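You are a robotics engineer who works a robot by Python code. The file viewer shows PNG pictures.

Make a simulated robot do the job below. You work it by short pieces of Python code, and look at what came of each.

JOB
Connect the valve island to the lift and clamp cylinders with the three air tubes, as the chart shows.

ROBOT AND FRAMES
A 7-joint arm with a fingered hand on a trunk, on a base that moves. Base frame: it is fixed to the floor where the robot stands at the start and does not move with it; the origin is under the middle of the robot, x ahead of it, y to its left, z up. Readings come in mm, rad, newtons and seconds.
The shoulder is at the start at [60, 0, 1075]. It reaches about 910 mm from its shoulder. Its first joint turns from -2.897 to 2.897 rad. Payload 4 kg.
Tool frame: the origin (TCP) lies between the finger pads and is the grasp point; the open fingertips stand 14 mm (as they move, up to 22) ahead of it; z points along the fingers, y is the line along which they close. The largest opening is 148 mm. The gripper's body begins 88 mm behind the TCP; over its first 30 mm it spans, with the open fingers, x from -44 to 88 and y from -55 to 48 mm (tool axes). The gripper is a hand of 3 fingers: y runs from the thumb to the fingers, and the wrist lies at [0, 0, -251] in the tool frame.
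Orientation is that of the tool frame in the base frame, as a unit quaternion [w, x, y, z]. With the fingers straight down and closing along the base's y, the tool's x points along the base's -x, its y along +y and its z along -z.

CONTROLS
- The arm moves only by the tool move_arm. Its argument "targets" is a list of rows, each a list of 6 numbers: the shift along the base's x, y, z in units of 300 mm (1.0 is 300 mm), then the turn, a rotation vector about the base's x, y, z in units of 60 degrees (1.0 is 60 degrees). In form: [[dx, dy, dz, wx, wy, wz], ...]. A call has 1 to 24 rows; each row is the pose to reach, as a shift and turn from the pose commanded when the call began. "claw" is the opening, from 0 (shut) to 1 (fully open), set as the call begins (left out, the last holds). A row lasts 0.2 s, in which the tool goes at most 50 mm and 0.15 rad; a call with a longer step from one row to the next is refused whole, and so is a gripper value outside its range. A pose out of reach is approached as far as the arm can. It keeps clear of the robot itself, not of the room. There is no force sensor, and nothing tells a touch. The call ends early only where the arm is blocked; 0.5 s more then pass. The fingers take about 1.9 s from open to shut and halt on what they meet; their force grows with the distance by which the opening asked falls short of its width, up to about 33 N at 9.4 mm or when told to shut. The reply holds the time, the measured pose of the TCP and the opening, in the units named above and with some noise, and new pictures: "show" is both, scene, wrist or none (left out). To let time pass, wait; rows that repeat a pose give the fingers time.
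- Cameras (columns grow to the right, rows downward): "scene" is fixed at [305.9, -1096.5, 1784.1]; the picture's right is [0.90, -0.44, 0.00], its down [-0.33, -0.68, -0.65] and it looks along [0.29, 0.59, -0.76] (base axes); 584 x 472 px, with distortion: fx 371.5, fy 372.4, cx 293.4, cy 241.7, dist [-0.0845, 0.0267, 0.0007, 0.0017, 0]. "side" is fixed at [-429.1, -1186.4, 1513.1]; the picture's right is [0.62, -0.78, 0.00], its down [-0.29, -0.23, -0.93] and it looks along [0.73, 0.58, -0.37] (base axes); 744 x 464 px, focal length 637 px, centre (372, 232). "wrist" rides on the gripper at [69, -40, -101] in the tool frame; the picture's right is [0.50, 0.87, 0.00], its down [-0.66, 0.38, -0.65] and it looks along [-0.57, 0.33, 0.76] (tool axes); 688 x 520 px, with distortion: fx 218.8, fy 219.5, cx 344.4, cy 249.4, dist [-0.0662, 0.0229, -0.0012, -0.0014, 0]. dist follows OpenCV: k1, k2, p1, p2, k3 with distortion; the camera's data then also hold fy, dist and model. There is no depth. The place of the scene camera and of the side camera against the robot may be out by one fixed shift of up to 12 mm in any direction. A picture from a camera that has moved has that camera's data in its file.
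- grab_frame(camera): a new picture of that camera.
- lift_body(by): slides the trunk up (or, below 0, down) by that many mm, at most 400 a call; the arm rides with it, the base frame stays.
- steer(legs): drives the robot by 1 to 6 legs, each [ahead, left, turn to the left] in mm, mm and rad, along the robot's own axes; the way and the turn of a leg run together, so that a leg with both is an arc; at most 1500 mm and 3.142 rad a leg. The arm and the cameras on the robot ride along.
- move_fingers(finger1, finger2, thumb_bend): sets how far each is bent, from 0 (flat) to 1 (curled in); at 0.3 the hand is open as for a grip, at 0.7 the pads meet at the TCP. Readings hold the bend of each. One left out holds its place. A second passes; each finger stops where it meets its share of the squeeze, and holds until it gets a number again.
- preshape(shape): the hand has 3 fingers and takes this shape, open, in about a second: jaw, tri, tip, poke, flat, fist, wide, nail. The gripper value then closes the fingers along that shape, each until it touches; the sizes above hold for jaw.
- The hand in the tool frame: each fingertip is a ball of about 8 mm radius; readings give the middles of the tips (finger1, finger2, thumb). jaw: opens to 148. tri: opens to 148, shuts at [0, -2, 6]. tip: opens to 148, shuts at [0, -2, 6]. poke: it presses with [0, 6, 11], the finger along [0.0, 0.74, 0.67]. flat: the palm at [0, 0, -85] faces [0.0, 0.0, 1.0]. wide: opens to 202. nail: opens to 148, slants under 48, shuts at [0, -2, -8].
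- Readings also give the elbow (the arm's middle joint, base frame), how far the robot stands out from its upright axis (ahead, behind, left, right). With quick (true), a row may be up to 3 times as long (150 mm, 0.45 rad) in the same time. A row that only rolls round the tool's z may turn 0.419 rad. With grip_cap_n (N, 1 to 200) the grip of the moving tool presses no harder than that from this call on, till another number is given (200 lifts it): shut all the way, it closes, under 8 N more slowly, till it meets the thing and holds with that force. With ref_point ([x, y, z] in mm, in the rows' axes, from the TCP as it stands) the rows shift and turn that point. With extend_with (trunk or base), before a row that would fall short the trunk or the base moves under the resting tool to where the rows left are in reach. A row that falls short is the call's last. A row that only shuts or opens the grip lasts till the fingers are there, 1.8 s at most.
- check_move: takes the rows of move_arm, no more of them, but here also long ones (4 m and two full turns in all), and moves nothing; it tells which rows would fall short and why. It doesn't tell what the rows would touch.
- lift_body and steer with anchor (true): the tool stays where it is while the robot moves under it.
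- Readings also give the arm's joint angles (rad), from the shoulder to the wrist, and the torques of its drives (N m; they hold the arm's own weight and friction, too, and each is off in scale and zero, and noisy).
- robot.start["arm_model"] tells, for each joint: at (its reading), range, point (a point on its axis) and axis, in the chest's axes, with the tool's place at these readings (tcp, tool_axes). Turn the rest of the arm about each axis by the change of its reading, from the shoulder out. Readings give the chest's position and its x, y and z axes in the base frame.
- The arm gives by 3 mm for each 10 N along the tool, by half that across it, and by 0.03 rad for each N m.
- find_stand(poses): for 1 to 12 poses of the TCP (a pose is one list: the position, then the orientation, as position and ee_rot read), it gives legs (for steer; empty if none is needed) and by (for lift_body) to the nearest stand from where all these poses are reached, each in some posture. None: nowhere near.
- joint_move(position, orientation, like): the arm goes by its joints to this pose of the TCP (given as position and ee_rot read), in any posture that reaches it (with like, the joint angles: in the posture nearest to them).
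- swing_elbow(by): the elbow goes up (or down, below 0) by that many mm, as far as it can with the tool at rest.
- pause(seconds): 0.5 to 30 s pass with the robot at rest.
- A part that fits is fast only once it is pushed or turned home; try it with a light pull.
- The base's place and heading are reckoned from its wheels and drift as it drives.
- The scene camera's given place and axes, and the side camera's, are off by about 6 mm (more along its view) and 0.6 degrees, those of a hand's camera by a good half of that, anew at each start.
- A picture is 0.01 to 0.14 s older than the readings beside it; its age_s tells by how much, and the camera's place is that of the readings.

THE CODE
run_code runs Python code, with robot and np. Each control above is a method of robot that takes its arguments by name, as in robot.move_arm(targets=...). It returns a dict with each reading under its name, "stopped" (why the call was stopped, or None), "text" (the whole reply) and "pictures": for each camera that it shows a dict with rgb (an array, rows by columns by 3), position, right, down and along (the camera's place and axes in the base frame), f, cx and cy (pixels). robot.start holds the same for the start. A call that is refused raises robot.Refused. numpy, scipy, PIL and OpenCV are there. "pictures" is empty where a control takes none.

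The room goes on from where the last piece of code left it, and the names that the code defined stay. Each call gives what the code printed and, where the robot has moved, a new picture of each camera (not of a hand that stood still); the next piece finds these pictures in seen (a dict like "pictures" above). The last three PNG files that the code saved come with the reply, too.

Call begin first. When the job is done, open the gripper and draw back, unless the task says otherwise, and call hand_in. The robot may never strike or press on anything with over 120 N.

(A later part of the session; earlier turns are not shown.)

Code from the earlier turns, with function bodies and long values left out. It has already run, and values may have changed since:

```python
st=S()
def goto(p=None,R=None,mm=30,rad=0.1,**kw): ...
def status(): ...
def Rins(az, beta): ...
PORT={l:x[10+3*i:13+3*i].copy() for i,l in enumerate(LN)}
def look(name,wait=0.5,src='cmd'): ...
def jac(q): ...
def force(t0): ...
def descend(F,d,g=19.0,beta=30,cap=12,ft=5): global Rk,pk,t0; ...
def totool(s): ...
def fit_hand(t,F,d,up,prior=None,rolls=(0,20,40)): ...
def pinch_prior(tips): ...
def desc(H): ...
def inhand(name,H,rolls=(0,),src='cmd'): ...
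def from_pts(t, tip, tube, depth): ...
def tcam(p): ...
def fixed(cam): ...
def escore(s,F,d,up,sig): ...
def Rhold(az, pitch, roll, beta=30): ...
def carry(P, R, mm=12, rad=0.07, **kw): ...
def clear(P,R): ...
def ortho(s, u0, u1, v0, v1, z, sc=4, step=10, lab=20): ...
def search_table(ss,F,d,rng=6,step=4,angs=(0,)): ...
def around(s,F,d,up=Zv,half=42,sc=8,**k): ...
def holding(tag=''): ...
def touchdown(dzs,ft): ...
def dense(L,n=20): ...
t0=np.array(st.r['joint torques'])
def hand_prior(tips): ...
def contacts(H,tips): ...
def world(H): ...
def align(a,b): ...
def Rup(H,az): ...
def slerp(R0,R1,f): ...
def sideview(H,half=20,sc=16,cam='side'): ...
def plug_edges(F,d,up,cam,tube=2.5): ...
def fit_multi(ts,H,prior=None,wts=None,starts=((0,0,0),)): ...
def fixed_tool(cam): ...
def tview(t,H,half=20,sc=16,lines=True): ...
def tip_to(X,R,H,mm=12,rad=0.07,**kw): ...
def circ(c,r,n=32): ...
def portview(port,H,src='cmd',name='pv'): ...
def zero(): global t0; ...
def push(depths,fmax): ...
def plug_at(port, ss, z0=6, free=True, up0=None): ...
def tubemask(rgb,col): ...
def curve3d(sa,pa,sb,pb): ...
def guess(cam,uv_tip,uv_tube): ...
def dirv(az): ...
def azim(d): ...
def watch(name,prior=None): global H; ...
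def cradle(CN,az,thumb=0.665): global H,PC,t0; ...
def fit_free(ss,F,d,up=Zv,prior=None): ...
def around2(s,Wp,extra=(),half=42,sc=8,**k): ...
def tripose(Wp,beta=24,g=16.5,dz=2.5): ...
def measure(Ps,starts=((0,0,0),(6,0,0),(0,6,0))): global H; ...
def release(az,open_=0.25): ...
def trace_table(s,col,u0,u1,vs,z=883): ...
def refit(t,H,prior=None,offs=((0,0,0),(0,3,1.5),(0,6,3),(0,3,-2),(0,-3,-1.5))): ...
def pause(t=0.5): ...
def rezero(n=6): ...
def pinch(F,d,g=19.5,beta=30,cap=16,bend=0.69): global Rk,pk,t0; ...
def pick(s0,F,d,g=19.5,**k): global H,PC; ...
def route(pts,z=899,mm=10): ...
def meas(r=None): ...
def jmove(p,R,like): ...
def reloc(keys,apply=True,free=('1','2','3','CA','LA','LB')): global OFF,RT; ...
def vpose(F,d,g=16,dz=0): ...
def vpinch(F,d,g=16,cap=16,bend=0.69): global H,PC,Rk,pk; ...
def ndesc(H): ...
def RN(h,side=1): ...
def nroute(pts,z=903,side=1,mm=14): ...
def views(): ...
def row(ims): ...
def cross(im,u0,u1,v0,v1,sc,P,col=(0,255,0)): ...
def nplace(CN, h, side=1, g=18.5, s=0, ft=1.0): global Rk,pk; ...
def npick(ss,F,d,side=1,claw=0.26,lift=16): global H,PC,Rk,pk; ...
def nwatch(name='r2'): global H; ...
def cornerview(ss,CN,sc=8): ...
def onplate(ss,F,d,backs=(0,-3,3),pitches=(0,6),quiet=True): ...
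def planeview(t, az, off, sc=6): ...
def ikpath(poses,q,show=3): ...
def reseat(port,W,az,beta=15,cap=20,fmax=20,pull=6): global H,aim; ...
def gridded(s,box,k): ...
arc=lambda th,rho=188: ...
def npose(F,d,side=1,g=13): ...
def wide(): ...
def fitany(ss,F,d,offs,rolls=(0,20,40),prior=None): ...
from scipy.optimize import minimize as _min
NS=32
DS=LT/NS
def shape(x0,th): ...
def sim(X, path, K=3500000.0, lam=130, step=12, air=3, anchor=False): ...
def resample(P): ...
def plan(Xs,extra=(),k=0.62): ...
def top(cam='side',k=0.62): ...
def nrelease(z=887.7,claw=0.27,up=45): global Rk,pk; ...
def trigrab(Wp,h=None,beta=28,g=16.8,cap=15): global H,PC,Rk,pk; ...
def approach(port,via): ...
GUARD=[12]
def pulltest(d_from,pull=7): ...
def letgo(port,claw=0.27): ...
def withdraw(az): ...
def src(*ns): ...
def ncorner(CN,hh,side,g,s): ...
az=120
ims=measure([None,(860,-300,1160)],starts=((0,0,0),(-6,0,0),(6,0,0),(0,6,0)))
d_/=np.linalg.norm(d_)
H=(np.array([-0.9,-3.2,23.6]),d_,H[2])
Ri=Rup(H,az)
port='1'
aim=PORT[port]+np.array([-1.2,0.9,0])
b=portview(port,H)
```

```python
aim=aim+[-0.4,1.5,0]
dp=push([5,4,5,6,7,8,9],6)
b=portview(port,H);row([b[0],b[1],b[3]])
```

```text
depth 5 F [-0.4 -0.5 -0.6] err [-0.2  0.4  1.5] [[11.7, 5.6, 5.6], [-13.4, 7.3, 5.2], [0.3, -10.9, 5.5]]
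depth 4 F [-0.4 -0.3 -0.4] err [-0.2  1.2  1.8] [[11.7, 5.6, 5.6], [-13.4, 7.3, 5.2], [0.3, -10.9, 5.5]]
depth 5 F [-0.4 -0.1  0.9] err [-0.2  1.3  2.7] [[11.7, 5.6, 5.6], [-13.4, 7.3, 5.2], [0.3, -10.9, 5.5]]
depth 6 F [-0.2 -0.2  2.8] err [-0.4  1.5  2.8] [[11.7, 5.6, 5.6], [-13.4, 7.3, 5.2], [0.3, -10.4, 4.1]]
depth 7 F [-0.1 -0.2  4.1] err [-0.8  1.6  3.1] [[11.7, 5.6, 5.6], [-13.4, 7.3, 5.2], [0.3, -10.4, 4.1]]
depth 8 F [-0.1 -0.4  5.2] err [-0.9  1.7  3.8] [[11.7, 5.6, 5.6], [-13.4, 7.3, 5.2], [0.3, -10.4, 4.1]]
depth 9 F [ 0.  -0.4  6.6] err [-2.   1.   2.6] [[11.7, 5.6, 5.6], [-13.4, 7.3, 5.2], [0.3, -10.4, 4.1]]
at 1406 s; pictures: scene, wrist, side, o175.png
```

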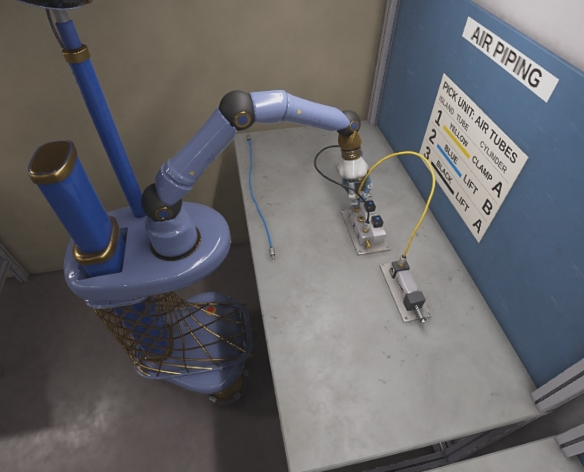

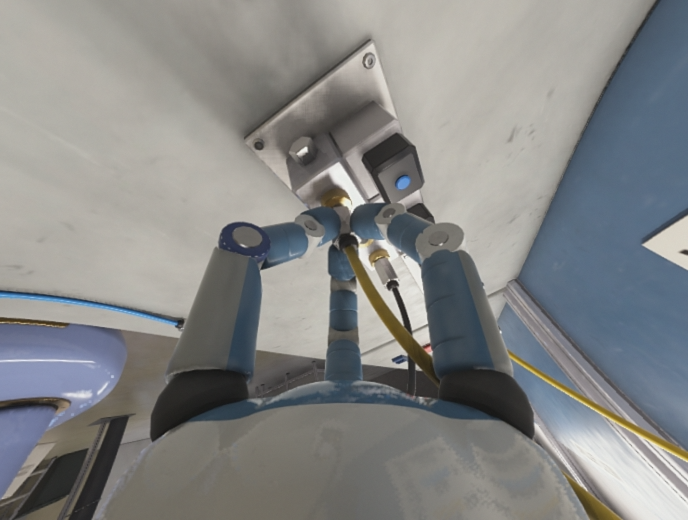

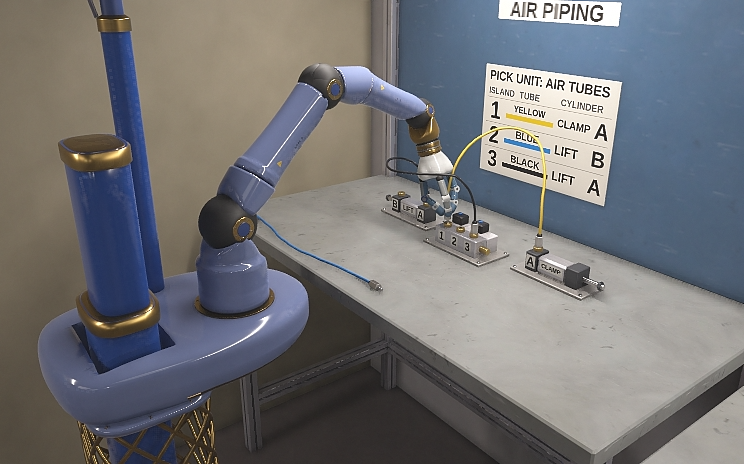

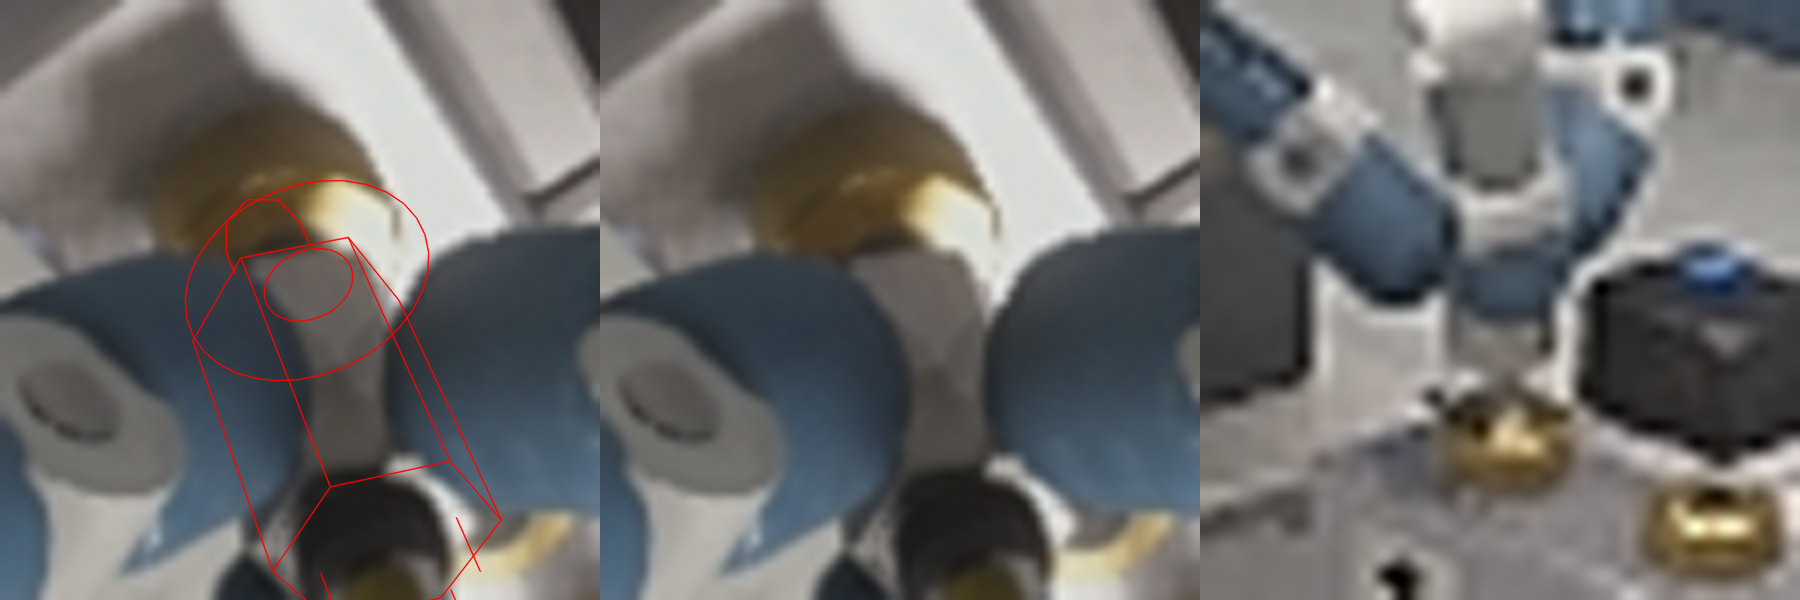

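```python
GUARD[0]=22
goto(claw=0.0,grip_cap_n=22);pause(1.0);print(force(t0).round(1))
dp=push([10,11,12,13,14,15,16],13)
b=portview(port,H);row([b[0],b[1],b[3]])
```

```text
[-0.  -0.2  5.8]
depth 10 F [-0.1 -0.4  5.7] err [-2.1  1.1  3.2] [[11.4, 6.4, 4.9], [-13.8, 8.2, 5.2], [0.4, -10.2, 4.0]]
depth 11 F [-0.5 -0.5  5.4] err [-1.7  1.6  3.7] [[11.4, 6.4, 4.9], [-13.8, 8.2, 5.2], [0.4, -10.2, 4.0]]
depth 12 F [-0.2 -0.7  7.1] err [-1.8  1.5  4.3] [[10.6, 6.8, 4.8], [-13.8, 8.2, 5.2], [0.4, -10.2, 4.0]]
depth 13 F [ 0.1 -0.5  9.5] err [-1.4  1.2  5.4] [[10.6, 6.8, 4.8], [-13.8, 8.2, 5.2], [0.4, -10.2, 4.0]]
depth 14 F [-0.1 -0.5  9.9] err [-1.5  1.2  6.3] [[10.6, 6.8, 4.8], [-13.8, 8.2, 5.2], [0.4, -10.2, 4.0]]
depth 15 F [ 0.3 -0.6 11.5] err [-1.6  1.2  7.1] [[10.6, 6.8, 4.8], [-13.8, 8.2, 5.2], [0.4, -10.2, 4.0]]
depth 16 F [-1.  -0.1 14.1] err [-1.3  1.4  8. ] [[10.6, 6.8, 4.8], [-13.8, 8.2, 5.2], [0.4, -10.2, 4.0]]
at 1415 s; pictures: scene, wrist, side, o176.png
```

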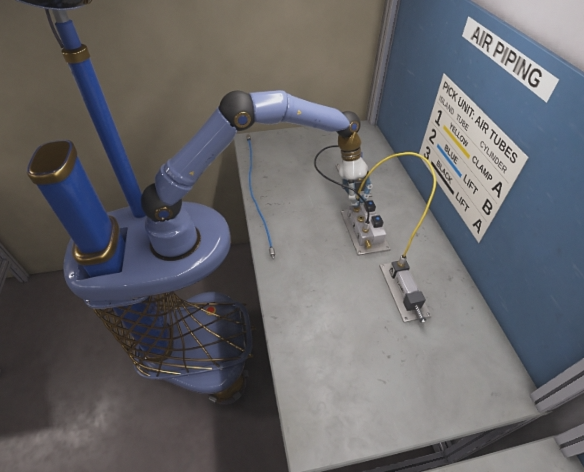

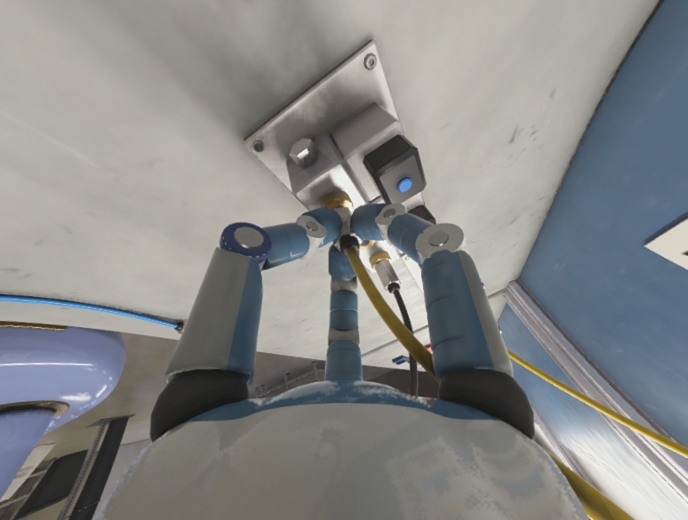

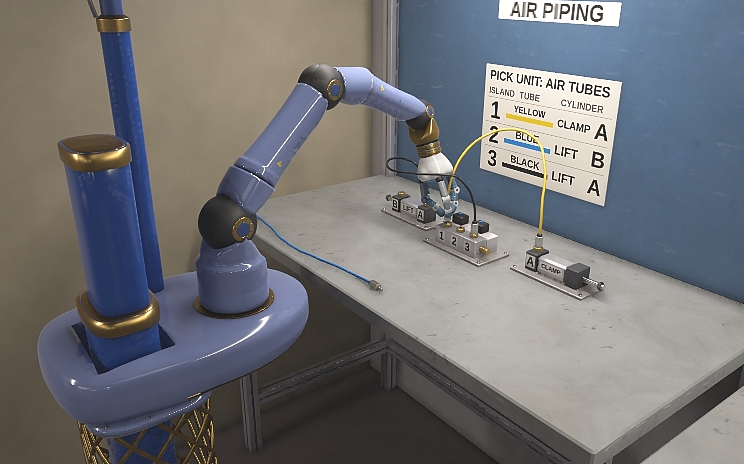

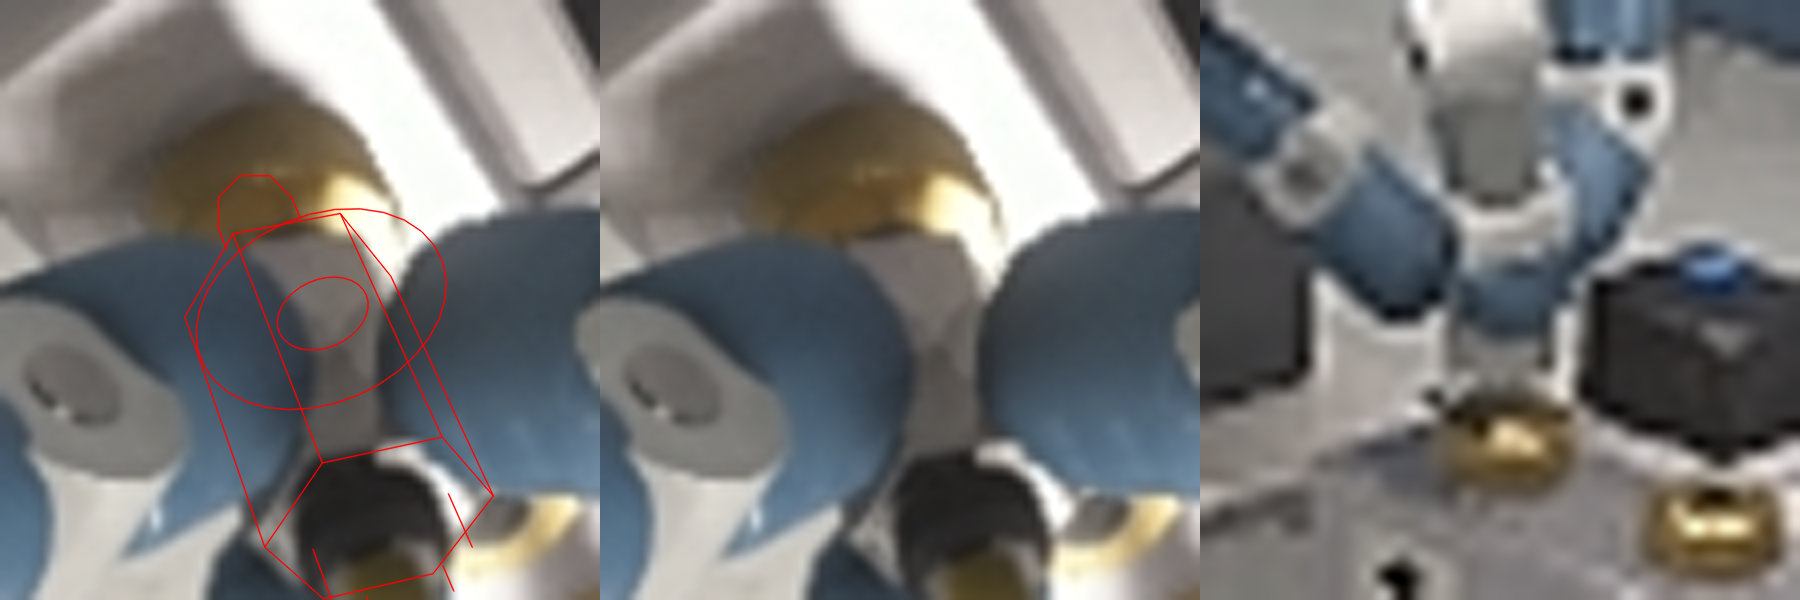

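```python
dp=push([17,18,19,20,21,22,23],21)
b=portview(port,H);row([b[1],b[3]])
```

```text
depth 17 F [-0.4 -0.4 15.7] err [-1.5  1.7  8.2] [[10.6, 6.8, 4.8], [-13.8, 8.2, 5.2], [0.4, -10.2, 4.0]]
depth 18 F [-1.1 -0.4 17.8] err [-1.3  1.7  8.9] [[10.6, 6.8, 4.8], [-13.8, 8.2, 5.2], [0.4, -10.2, 4.0]]
depth 19 F [-1.1  0.5 18.2] err [-1.4  1.7  9.6] [[10.6, 6.8, 4.8], [-13.8, 8.2, 5.2], [0.4, -10.2, 4.0]]
depth 20 F [-0.2 -0.4 18.1] err [-1.6  1.8 10.5] [[10.6, 6.8, 4.8], [-13.8, 8.2, 5.2], [0.4, -10.2, 4.0]]
depth 21 F [-1.  -0.5 19.7] err [-1.   1.3 11.4] [[10.6, 6.8, 4.8], [-13.8, 8.2, 5.2], [-0.3, -8.9, 3.8]]
depth 22 F [-0.3 -1.  20.5] err [-0.9  0.7 11.5] [[11.4, 7.9, 5.6], [-13.3, 8.4, 4.8], [-0.4, -9.2, 2.8]]
depth 23 F [-1.2 -0.7 22.1] err [-0.6  0.6 12. ] [[10.3, 8.4, 4.5], [-12.5, 8.2, 4.0], [-0.4, -9.2, 2.8]]
at 1423 s; pictures: scene, wrist, side, o177.png
```

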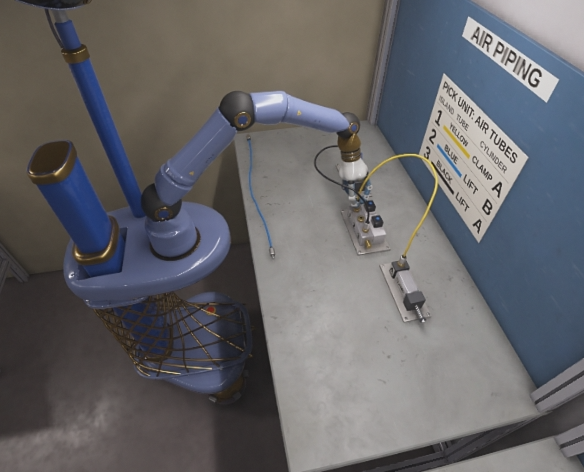

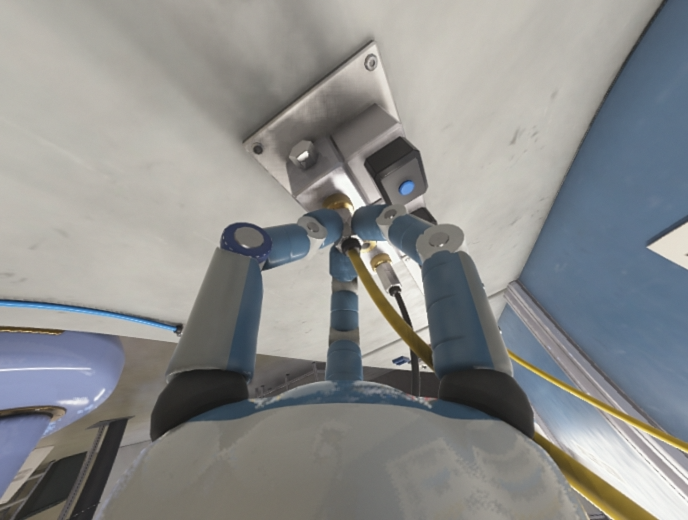

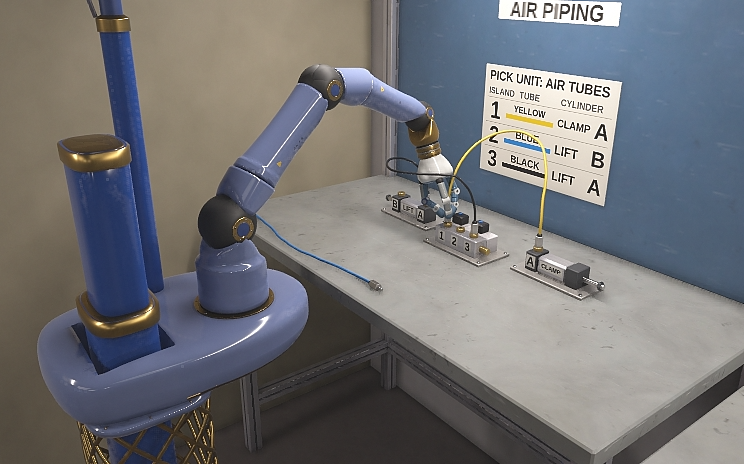

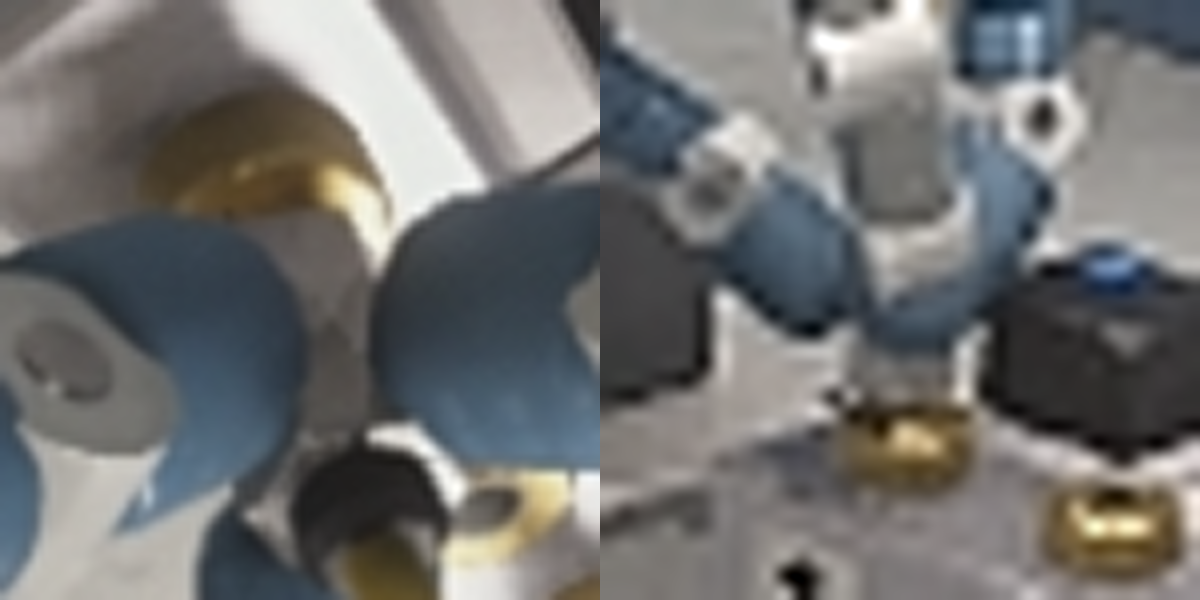

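```python
dp=push([24,25,26,27,28],27.5);status()
b=portview(port,H);row([b[1],b[3]])
```

```text
depth 24 F [-0.2 -1.  22.3] err [-1.3  1.3 13. ] [[10.7, 7.9, 4.1], [-12.9, 8.6, 4.1], [-0.4, -9.2, 2.8]]
depth 25 F [ 1.  -1.7 18.2] err [-1.1  0.4 11.1] [[11.7, 7.7, 4.4], [-12.8, 9.2, 5.7], [-0.4, -9.2, 2.8]]
depth 26 F [ 0.1 -2.2 20.5] err [-1.   0.6 11.9] [[11.7, 7.7, 4.4], [-12.8, 9.2, 5.7], [-0.4, -9.2, 2.8]]
depth 27 F [ 0.6 -1.2 22.8] err [-1.1  0.6 12.7] [[11.7, 7.7, 4.4], [-12.8, 9.2, 5.7], [-0.4, -9.2, 2.8]]
depth 28 F [ 0.2 -2.3 24.8] err [-0.6  1.3 12.3] [[11.7, 7.7, 4.4], [-12.8, 9.2, 5.7], [-0.2, -8.3, 3.0]]
t 1428.0 p [ 948.1 -152.2  965.6] err [-0.6  1.3 12.3] rot err deg [-0.03 -0.22 -0.14] 
 q [-0.159, 0.717, -0.016, 1.299, -0.344, 1.026, 1.354] elbow [ 607. -122. 1310.] 
 open 15.5 [0.68, 0.66, 0.67] [[11.7, 7.7, 4.4], [-12.8, 9.2, 5.7], [-0.2, -8.3, 3.0]]
at 1429 s; pictures: scene, wrist, side, o178.png
```

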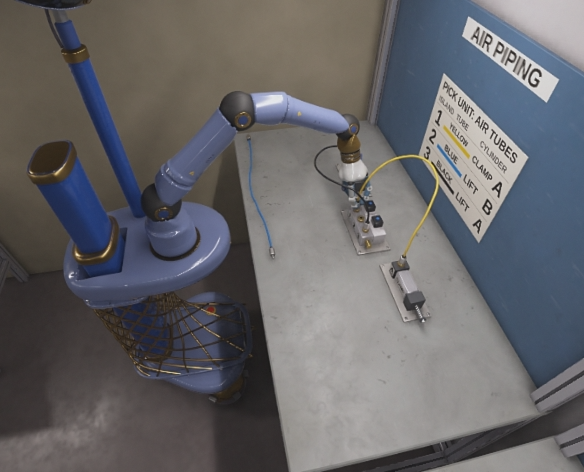

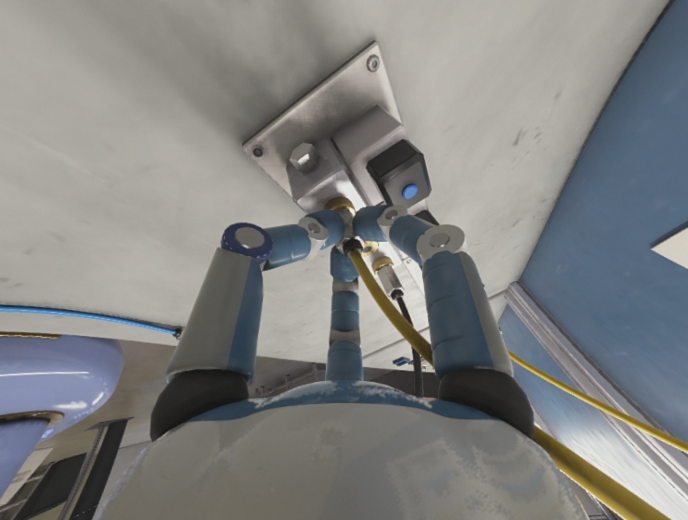

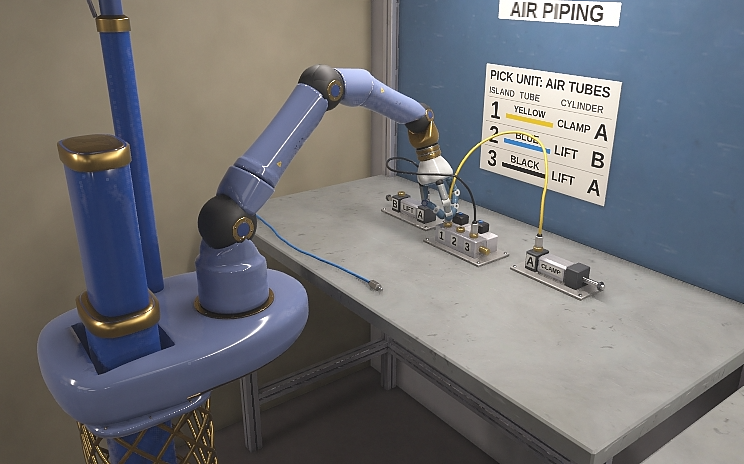

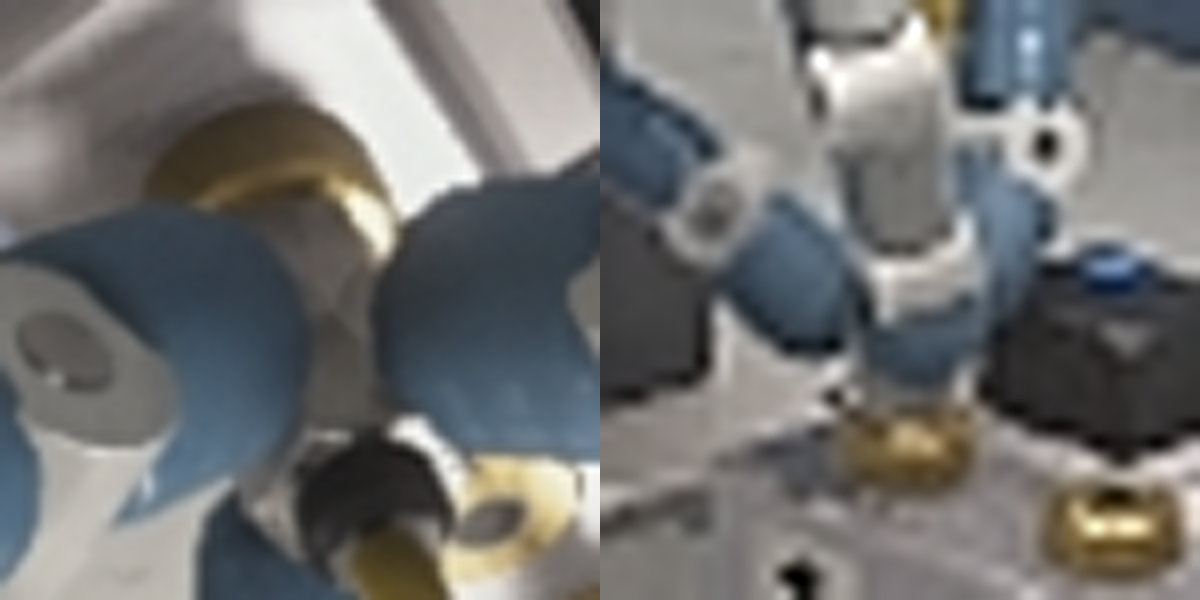

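```python
pulltest(22);GUARD[0]=12
```

```text
back 22.0 [-0.  -2.6 13.4] actual 14.6
back 20.5 [ 0.2 -1.  10.3] actual 14.4
back 19.0 [ 0.  -2.   6.5] actual 14.1
back 17.5 [-0.1 -2.2  4. ] actual 15.4
back 16.0 [-0.4 -2.5  1.7] actual 15.3
back 14.5 [-0.3 -2.6 -0.3] actual 15.2
back 13.0 [-0.9 -1.3 -6.2] actual 13.7
back 11.5 [ -0.6  -2.4 -10. ] actual 13.3
rest at 16.0 [-0.1 -0.9  0.8]
at 1439 s; pictures: scene, wrist, side
```

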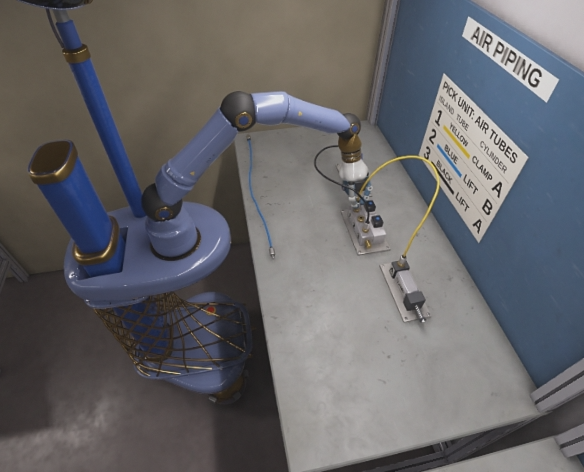

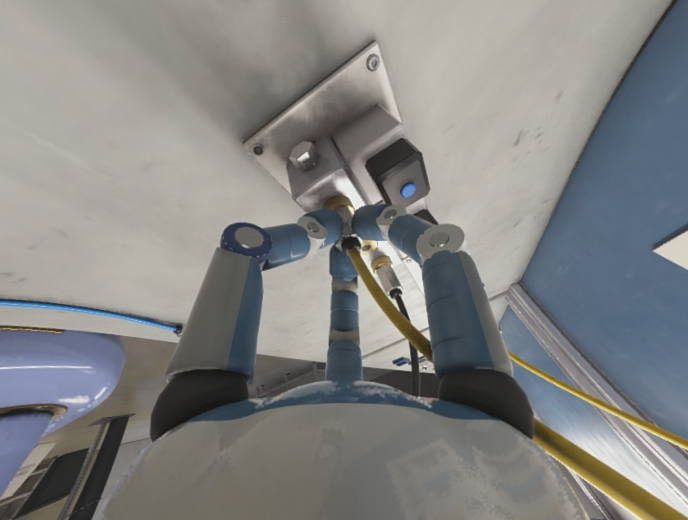

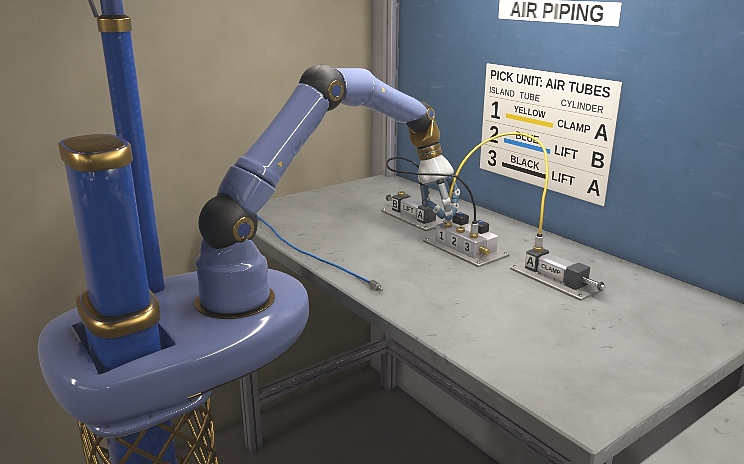

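```python
W=letgo(port)
goto(st.p+[0,0,10]+dirv(az)*5,mm=7);goto(st.p+[0,0,20]+dirv(az)*20,mm=10);goto(st.p+[0,0,50]+dirv(az)*20,mm=15)
row(views())
```

```text
port 1 score 9.3 gap 0.3 tilt deg [ 2.5 -2.3] off [-1.   0.3] roll 1.0
at 1446 s; pictures: scene, wrist, side, o179.png, o180.png
```

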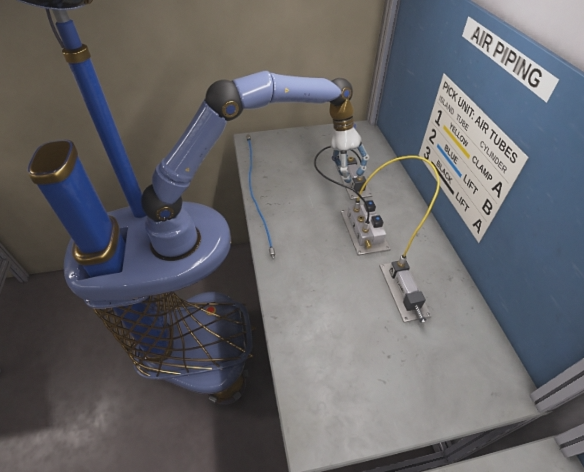

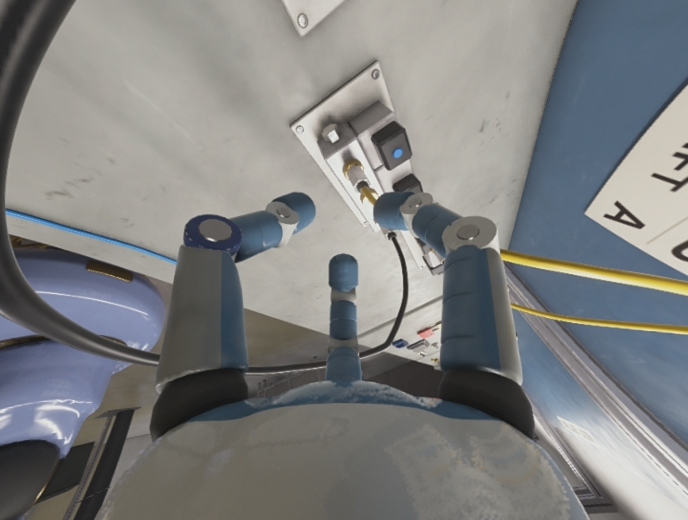

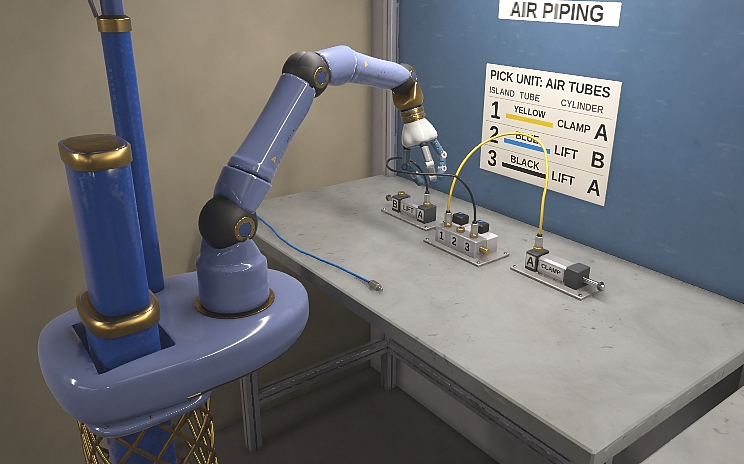

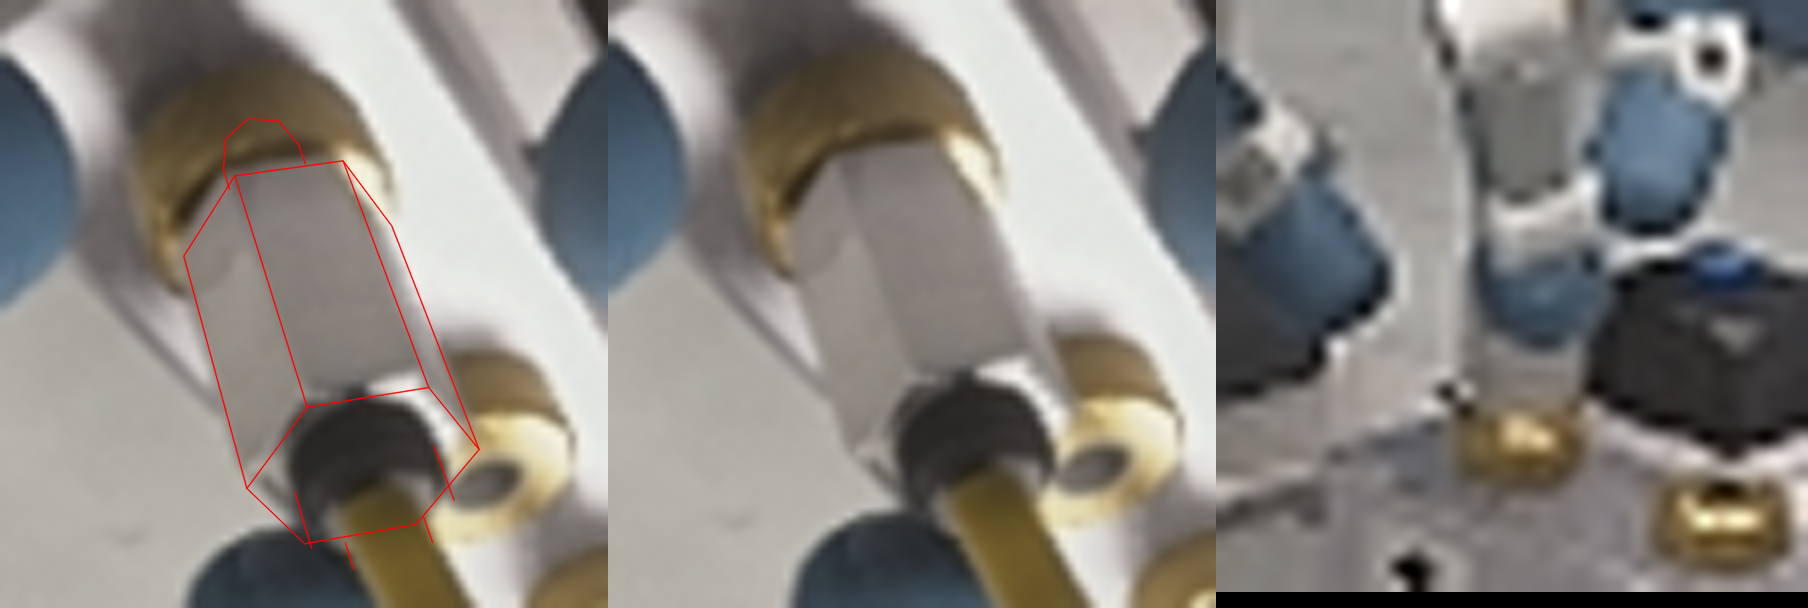

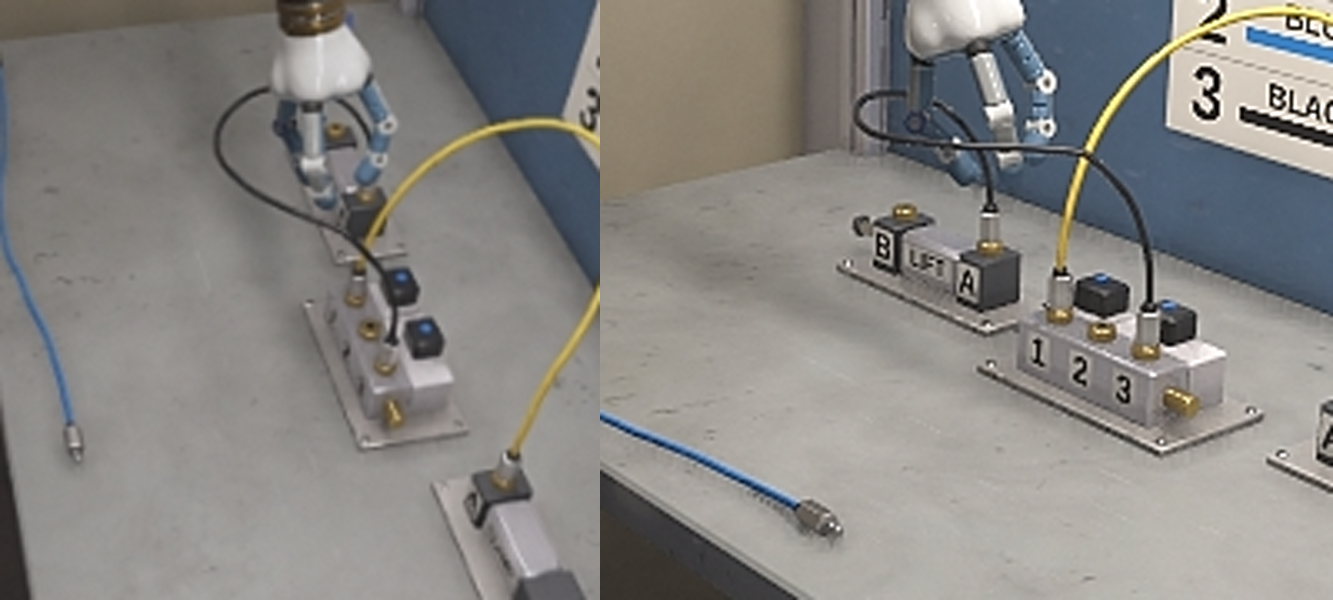

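```python
goto(st.p+[-10,0,85],mm=20)
goto(np.array([790,-190,1150.]),Rins(160,0),mm=25,rad=0.12)
goto(np.array([760,-330,1060.]),Rins(180,0),mm=25,rad=0.12)
s=look('sv');status()
row([top('scene',1.3)]);row(wide())
print(NS,DS);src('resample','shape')
```

```text
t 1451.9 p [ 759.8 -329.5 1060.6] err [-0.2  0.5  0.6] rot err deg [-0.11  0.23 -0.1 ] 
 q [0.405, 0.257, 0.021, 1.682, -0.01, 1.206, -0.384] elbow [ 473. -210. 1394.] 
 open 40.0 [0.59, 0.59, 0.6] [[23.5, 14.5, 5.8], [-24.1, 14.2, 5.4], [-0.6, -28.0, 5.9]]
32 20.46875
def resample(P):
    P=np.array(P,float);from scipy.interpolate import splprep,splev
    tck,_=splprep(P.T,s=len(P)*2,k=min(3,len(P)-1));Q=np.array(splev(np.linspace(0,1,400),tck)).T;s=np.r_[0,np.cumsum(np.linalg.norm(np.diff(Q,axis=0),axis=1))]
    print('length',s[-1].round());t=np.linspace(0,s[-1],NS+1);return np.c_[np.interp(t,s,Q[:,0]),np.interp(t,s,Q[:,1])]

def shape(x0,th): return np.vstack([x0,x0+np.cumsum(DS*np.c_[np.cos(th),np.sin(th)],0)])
at 1452 s; pictures: scene, wrist, side, o181.png, o182.png
```

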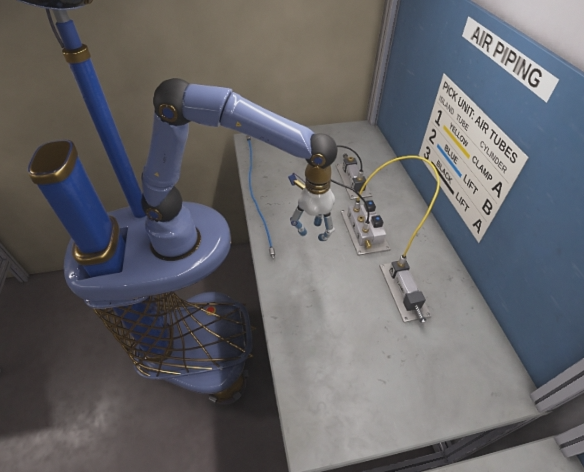

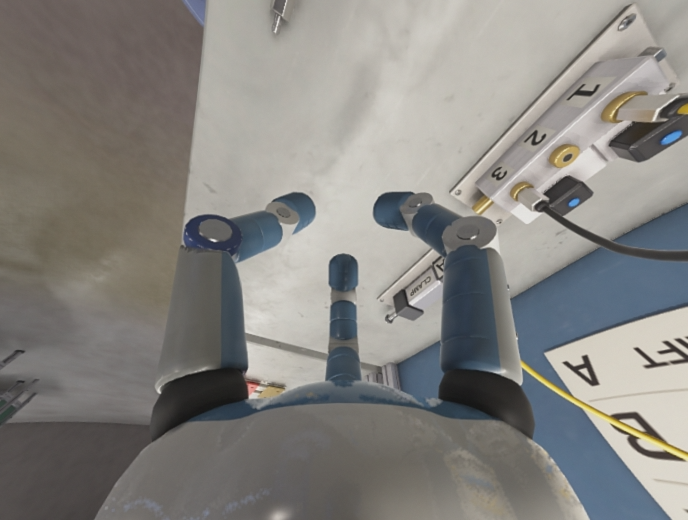

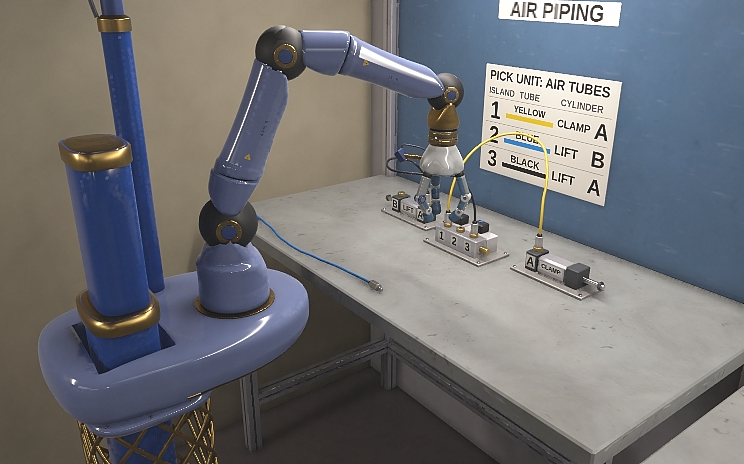

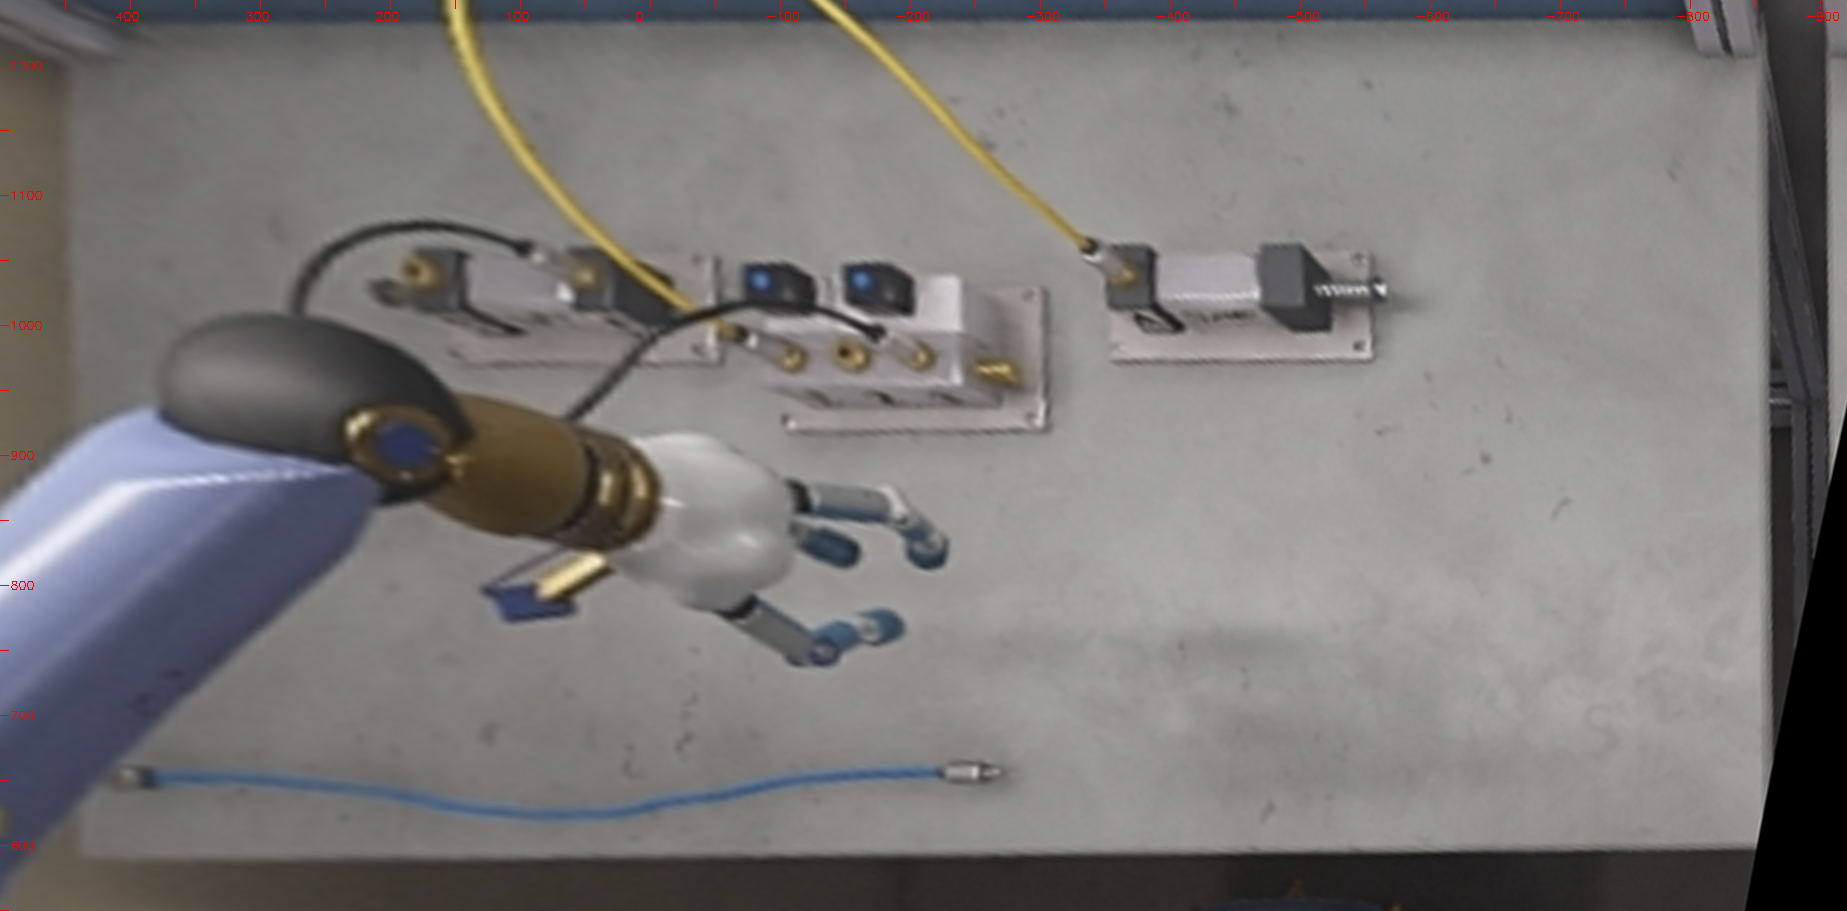

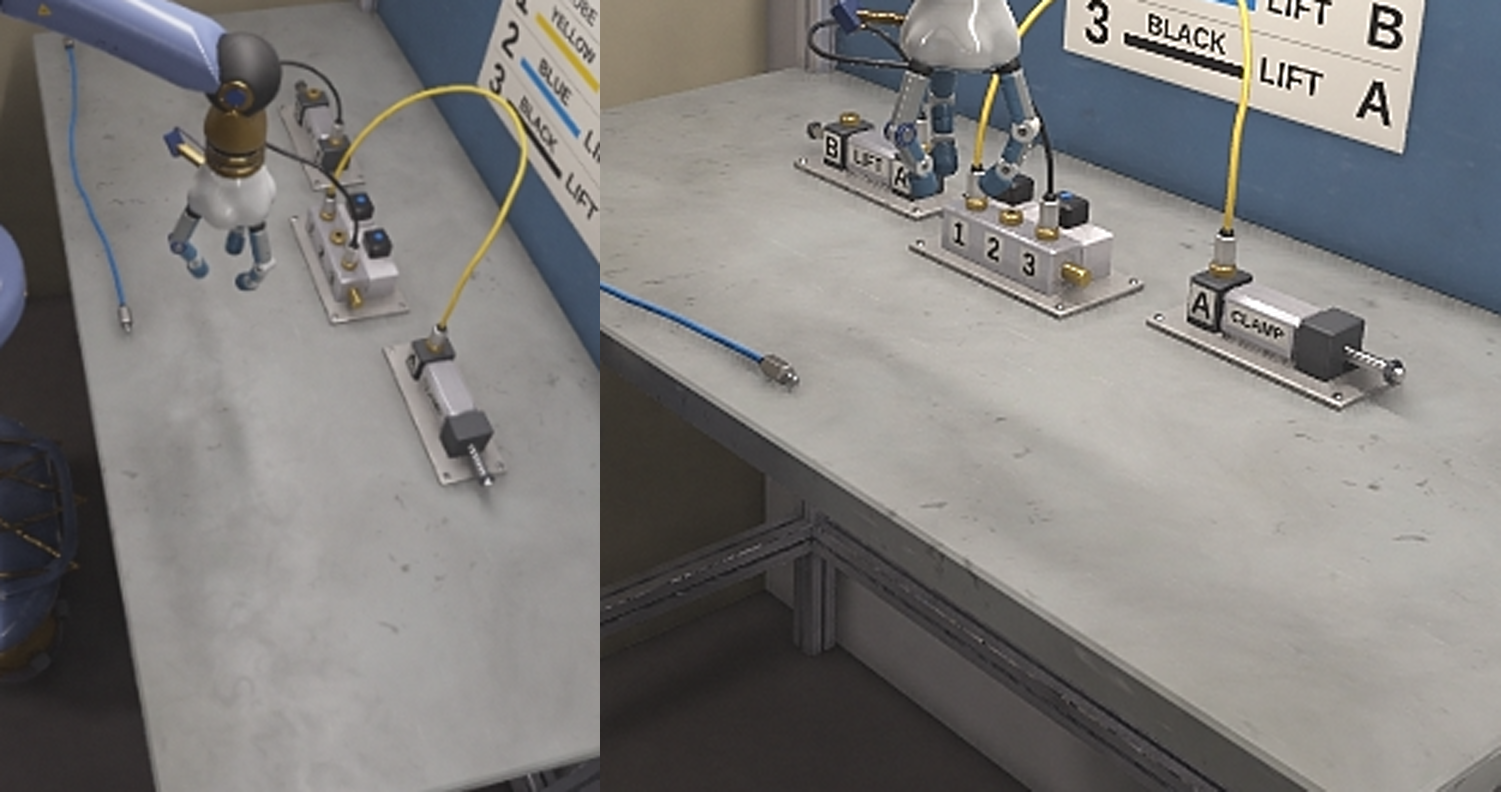

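```python
XB=resample([(656,-245),(655,-150),(640,-60),(625,40),(623,90),(640,200),(650,300),(652,408)])
def relax(X,K=3.5e6,lam=130,air=3):
    th=np.unwrap(np.arctan2(*np.diff(X,axis=0).T[::-1]));X=shape(X[0],th)
    w=np.full(NS+1,DS);w[:air]=0;w[air:air+2]*=1.7;w[-2:]+=lam/2;w[0]=lam
    for it in range(6):
        def f(y):
            t=y[2:];Y=shape(y[:2]*100,t);D=Y-X;r=np.sqrt((D**2).sum(1)+0.3**2);k=np.diff(t)
            G=(w/r)[:,None]*D;Gs=np.cumsum(G[::-1],0)[::-1]
            g=DS*(-np.sin(t)*Gs[1:,0]+np.cos(t)*Gs[1:,1]);g[1:]+=K/DS*k;g[:-1]-=K/DS*k
            return (K/DS/2*(k@k)+w@r)/1e4,np.r_[Gs[0]*100,g]/1e4
        o=_min(f,np.r_[X[0]/100,th],jac=True,method='BFGS',options=dict(gtol=1e-3,maxiter=400));th=o.x[2:];X=shape(o.x[:2]*100,th)
    print('released at',X[0].round(),'heading',round((np.degrees(th[0])-180+180)%360-180,1),'far',X[-1].round(),'min u',X[:,0].min().round());return X
ims=[]
for path in ([(700,-270,-80),(780,-250,-65),(850,-170,-45),(880,-80,-35),(921,-108,-30)],
             [(660,-400,-90),(700,-430,-70),(800,-420,-45),(900,-370,-25),(940,-342,-25),(976,-358,-25)],
             [(720,-250,-60),(800,-270,-30),(880,-320,-15),(940,-342,-15),(976,-358,-20)]):
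    Xs=sim(XB,path);Xr=relax(Xs[-1]);ims.append(plan(Xs,[Xr]))
row(ims[:2]);row(ims[2:])
```

```text
length 657.0
released at [ 921. -108.] heading -25.2 far [655. 387.] min u 619.0
released at [ 976. -359.] heading -32.2 far [644. 174.] min u 644.0
released at [ 975. -362.] heading -35.8 far [658. 192.] min u 658.0
at 1452 s; pictures: o183.png, o184.png
```

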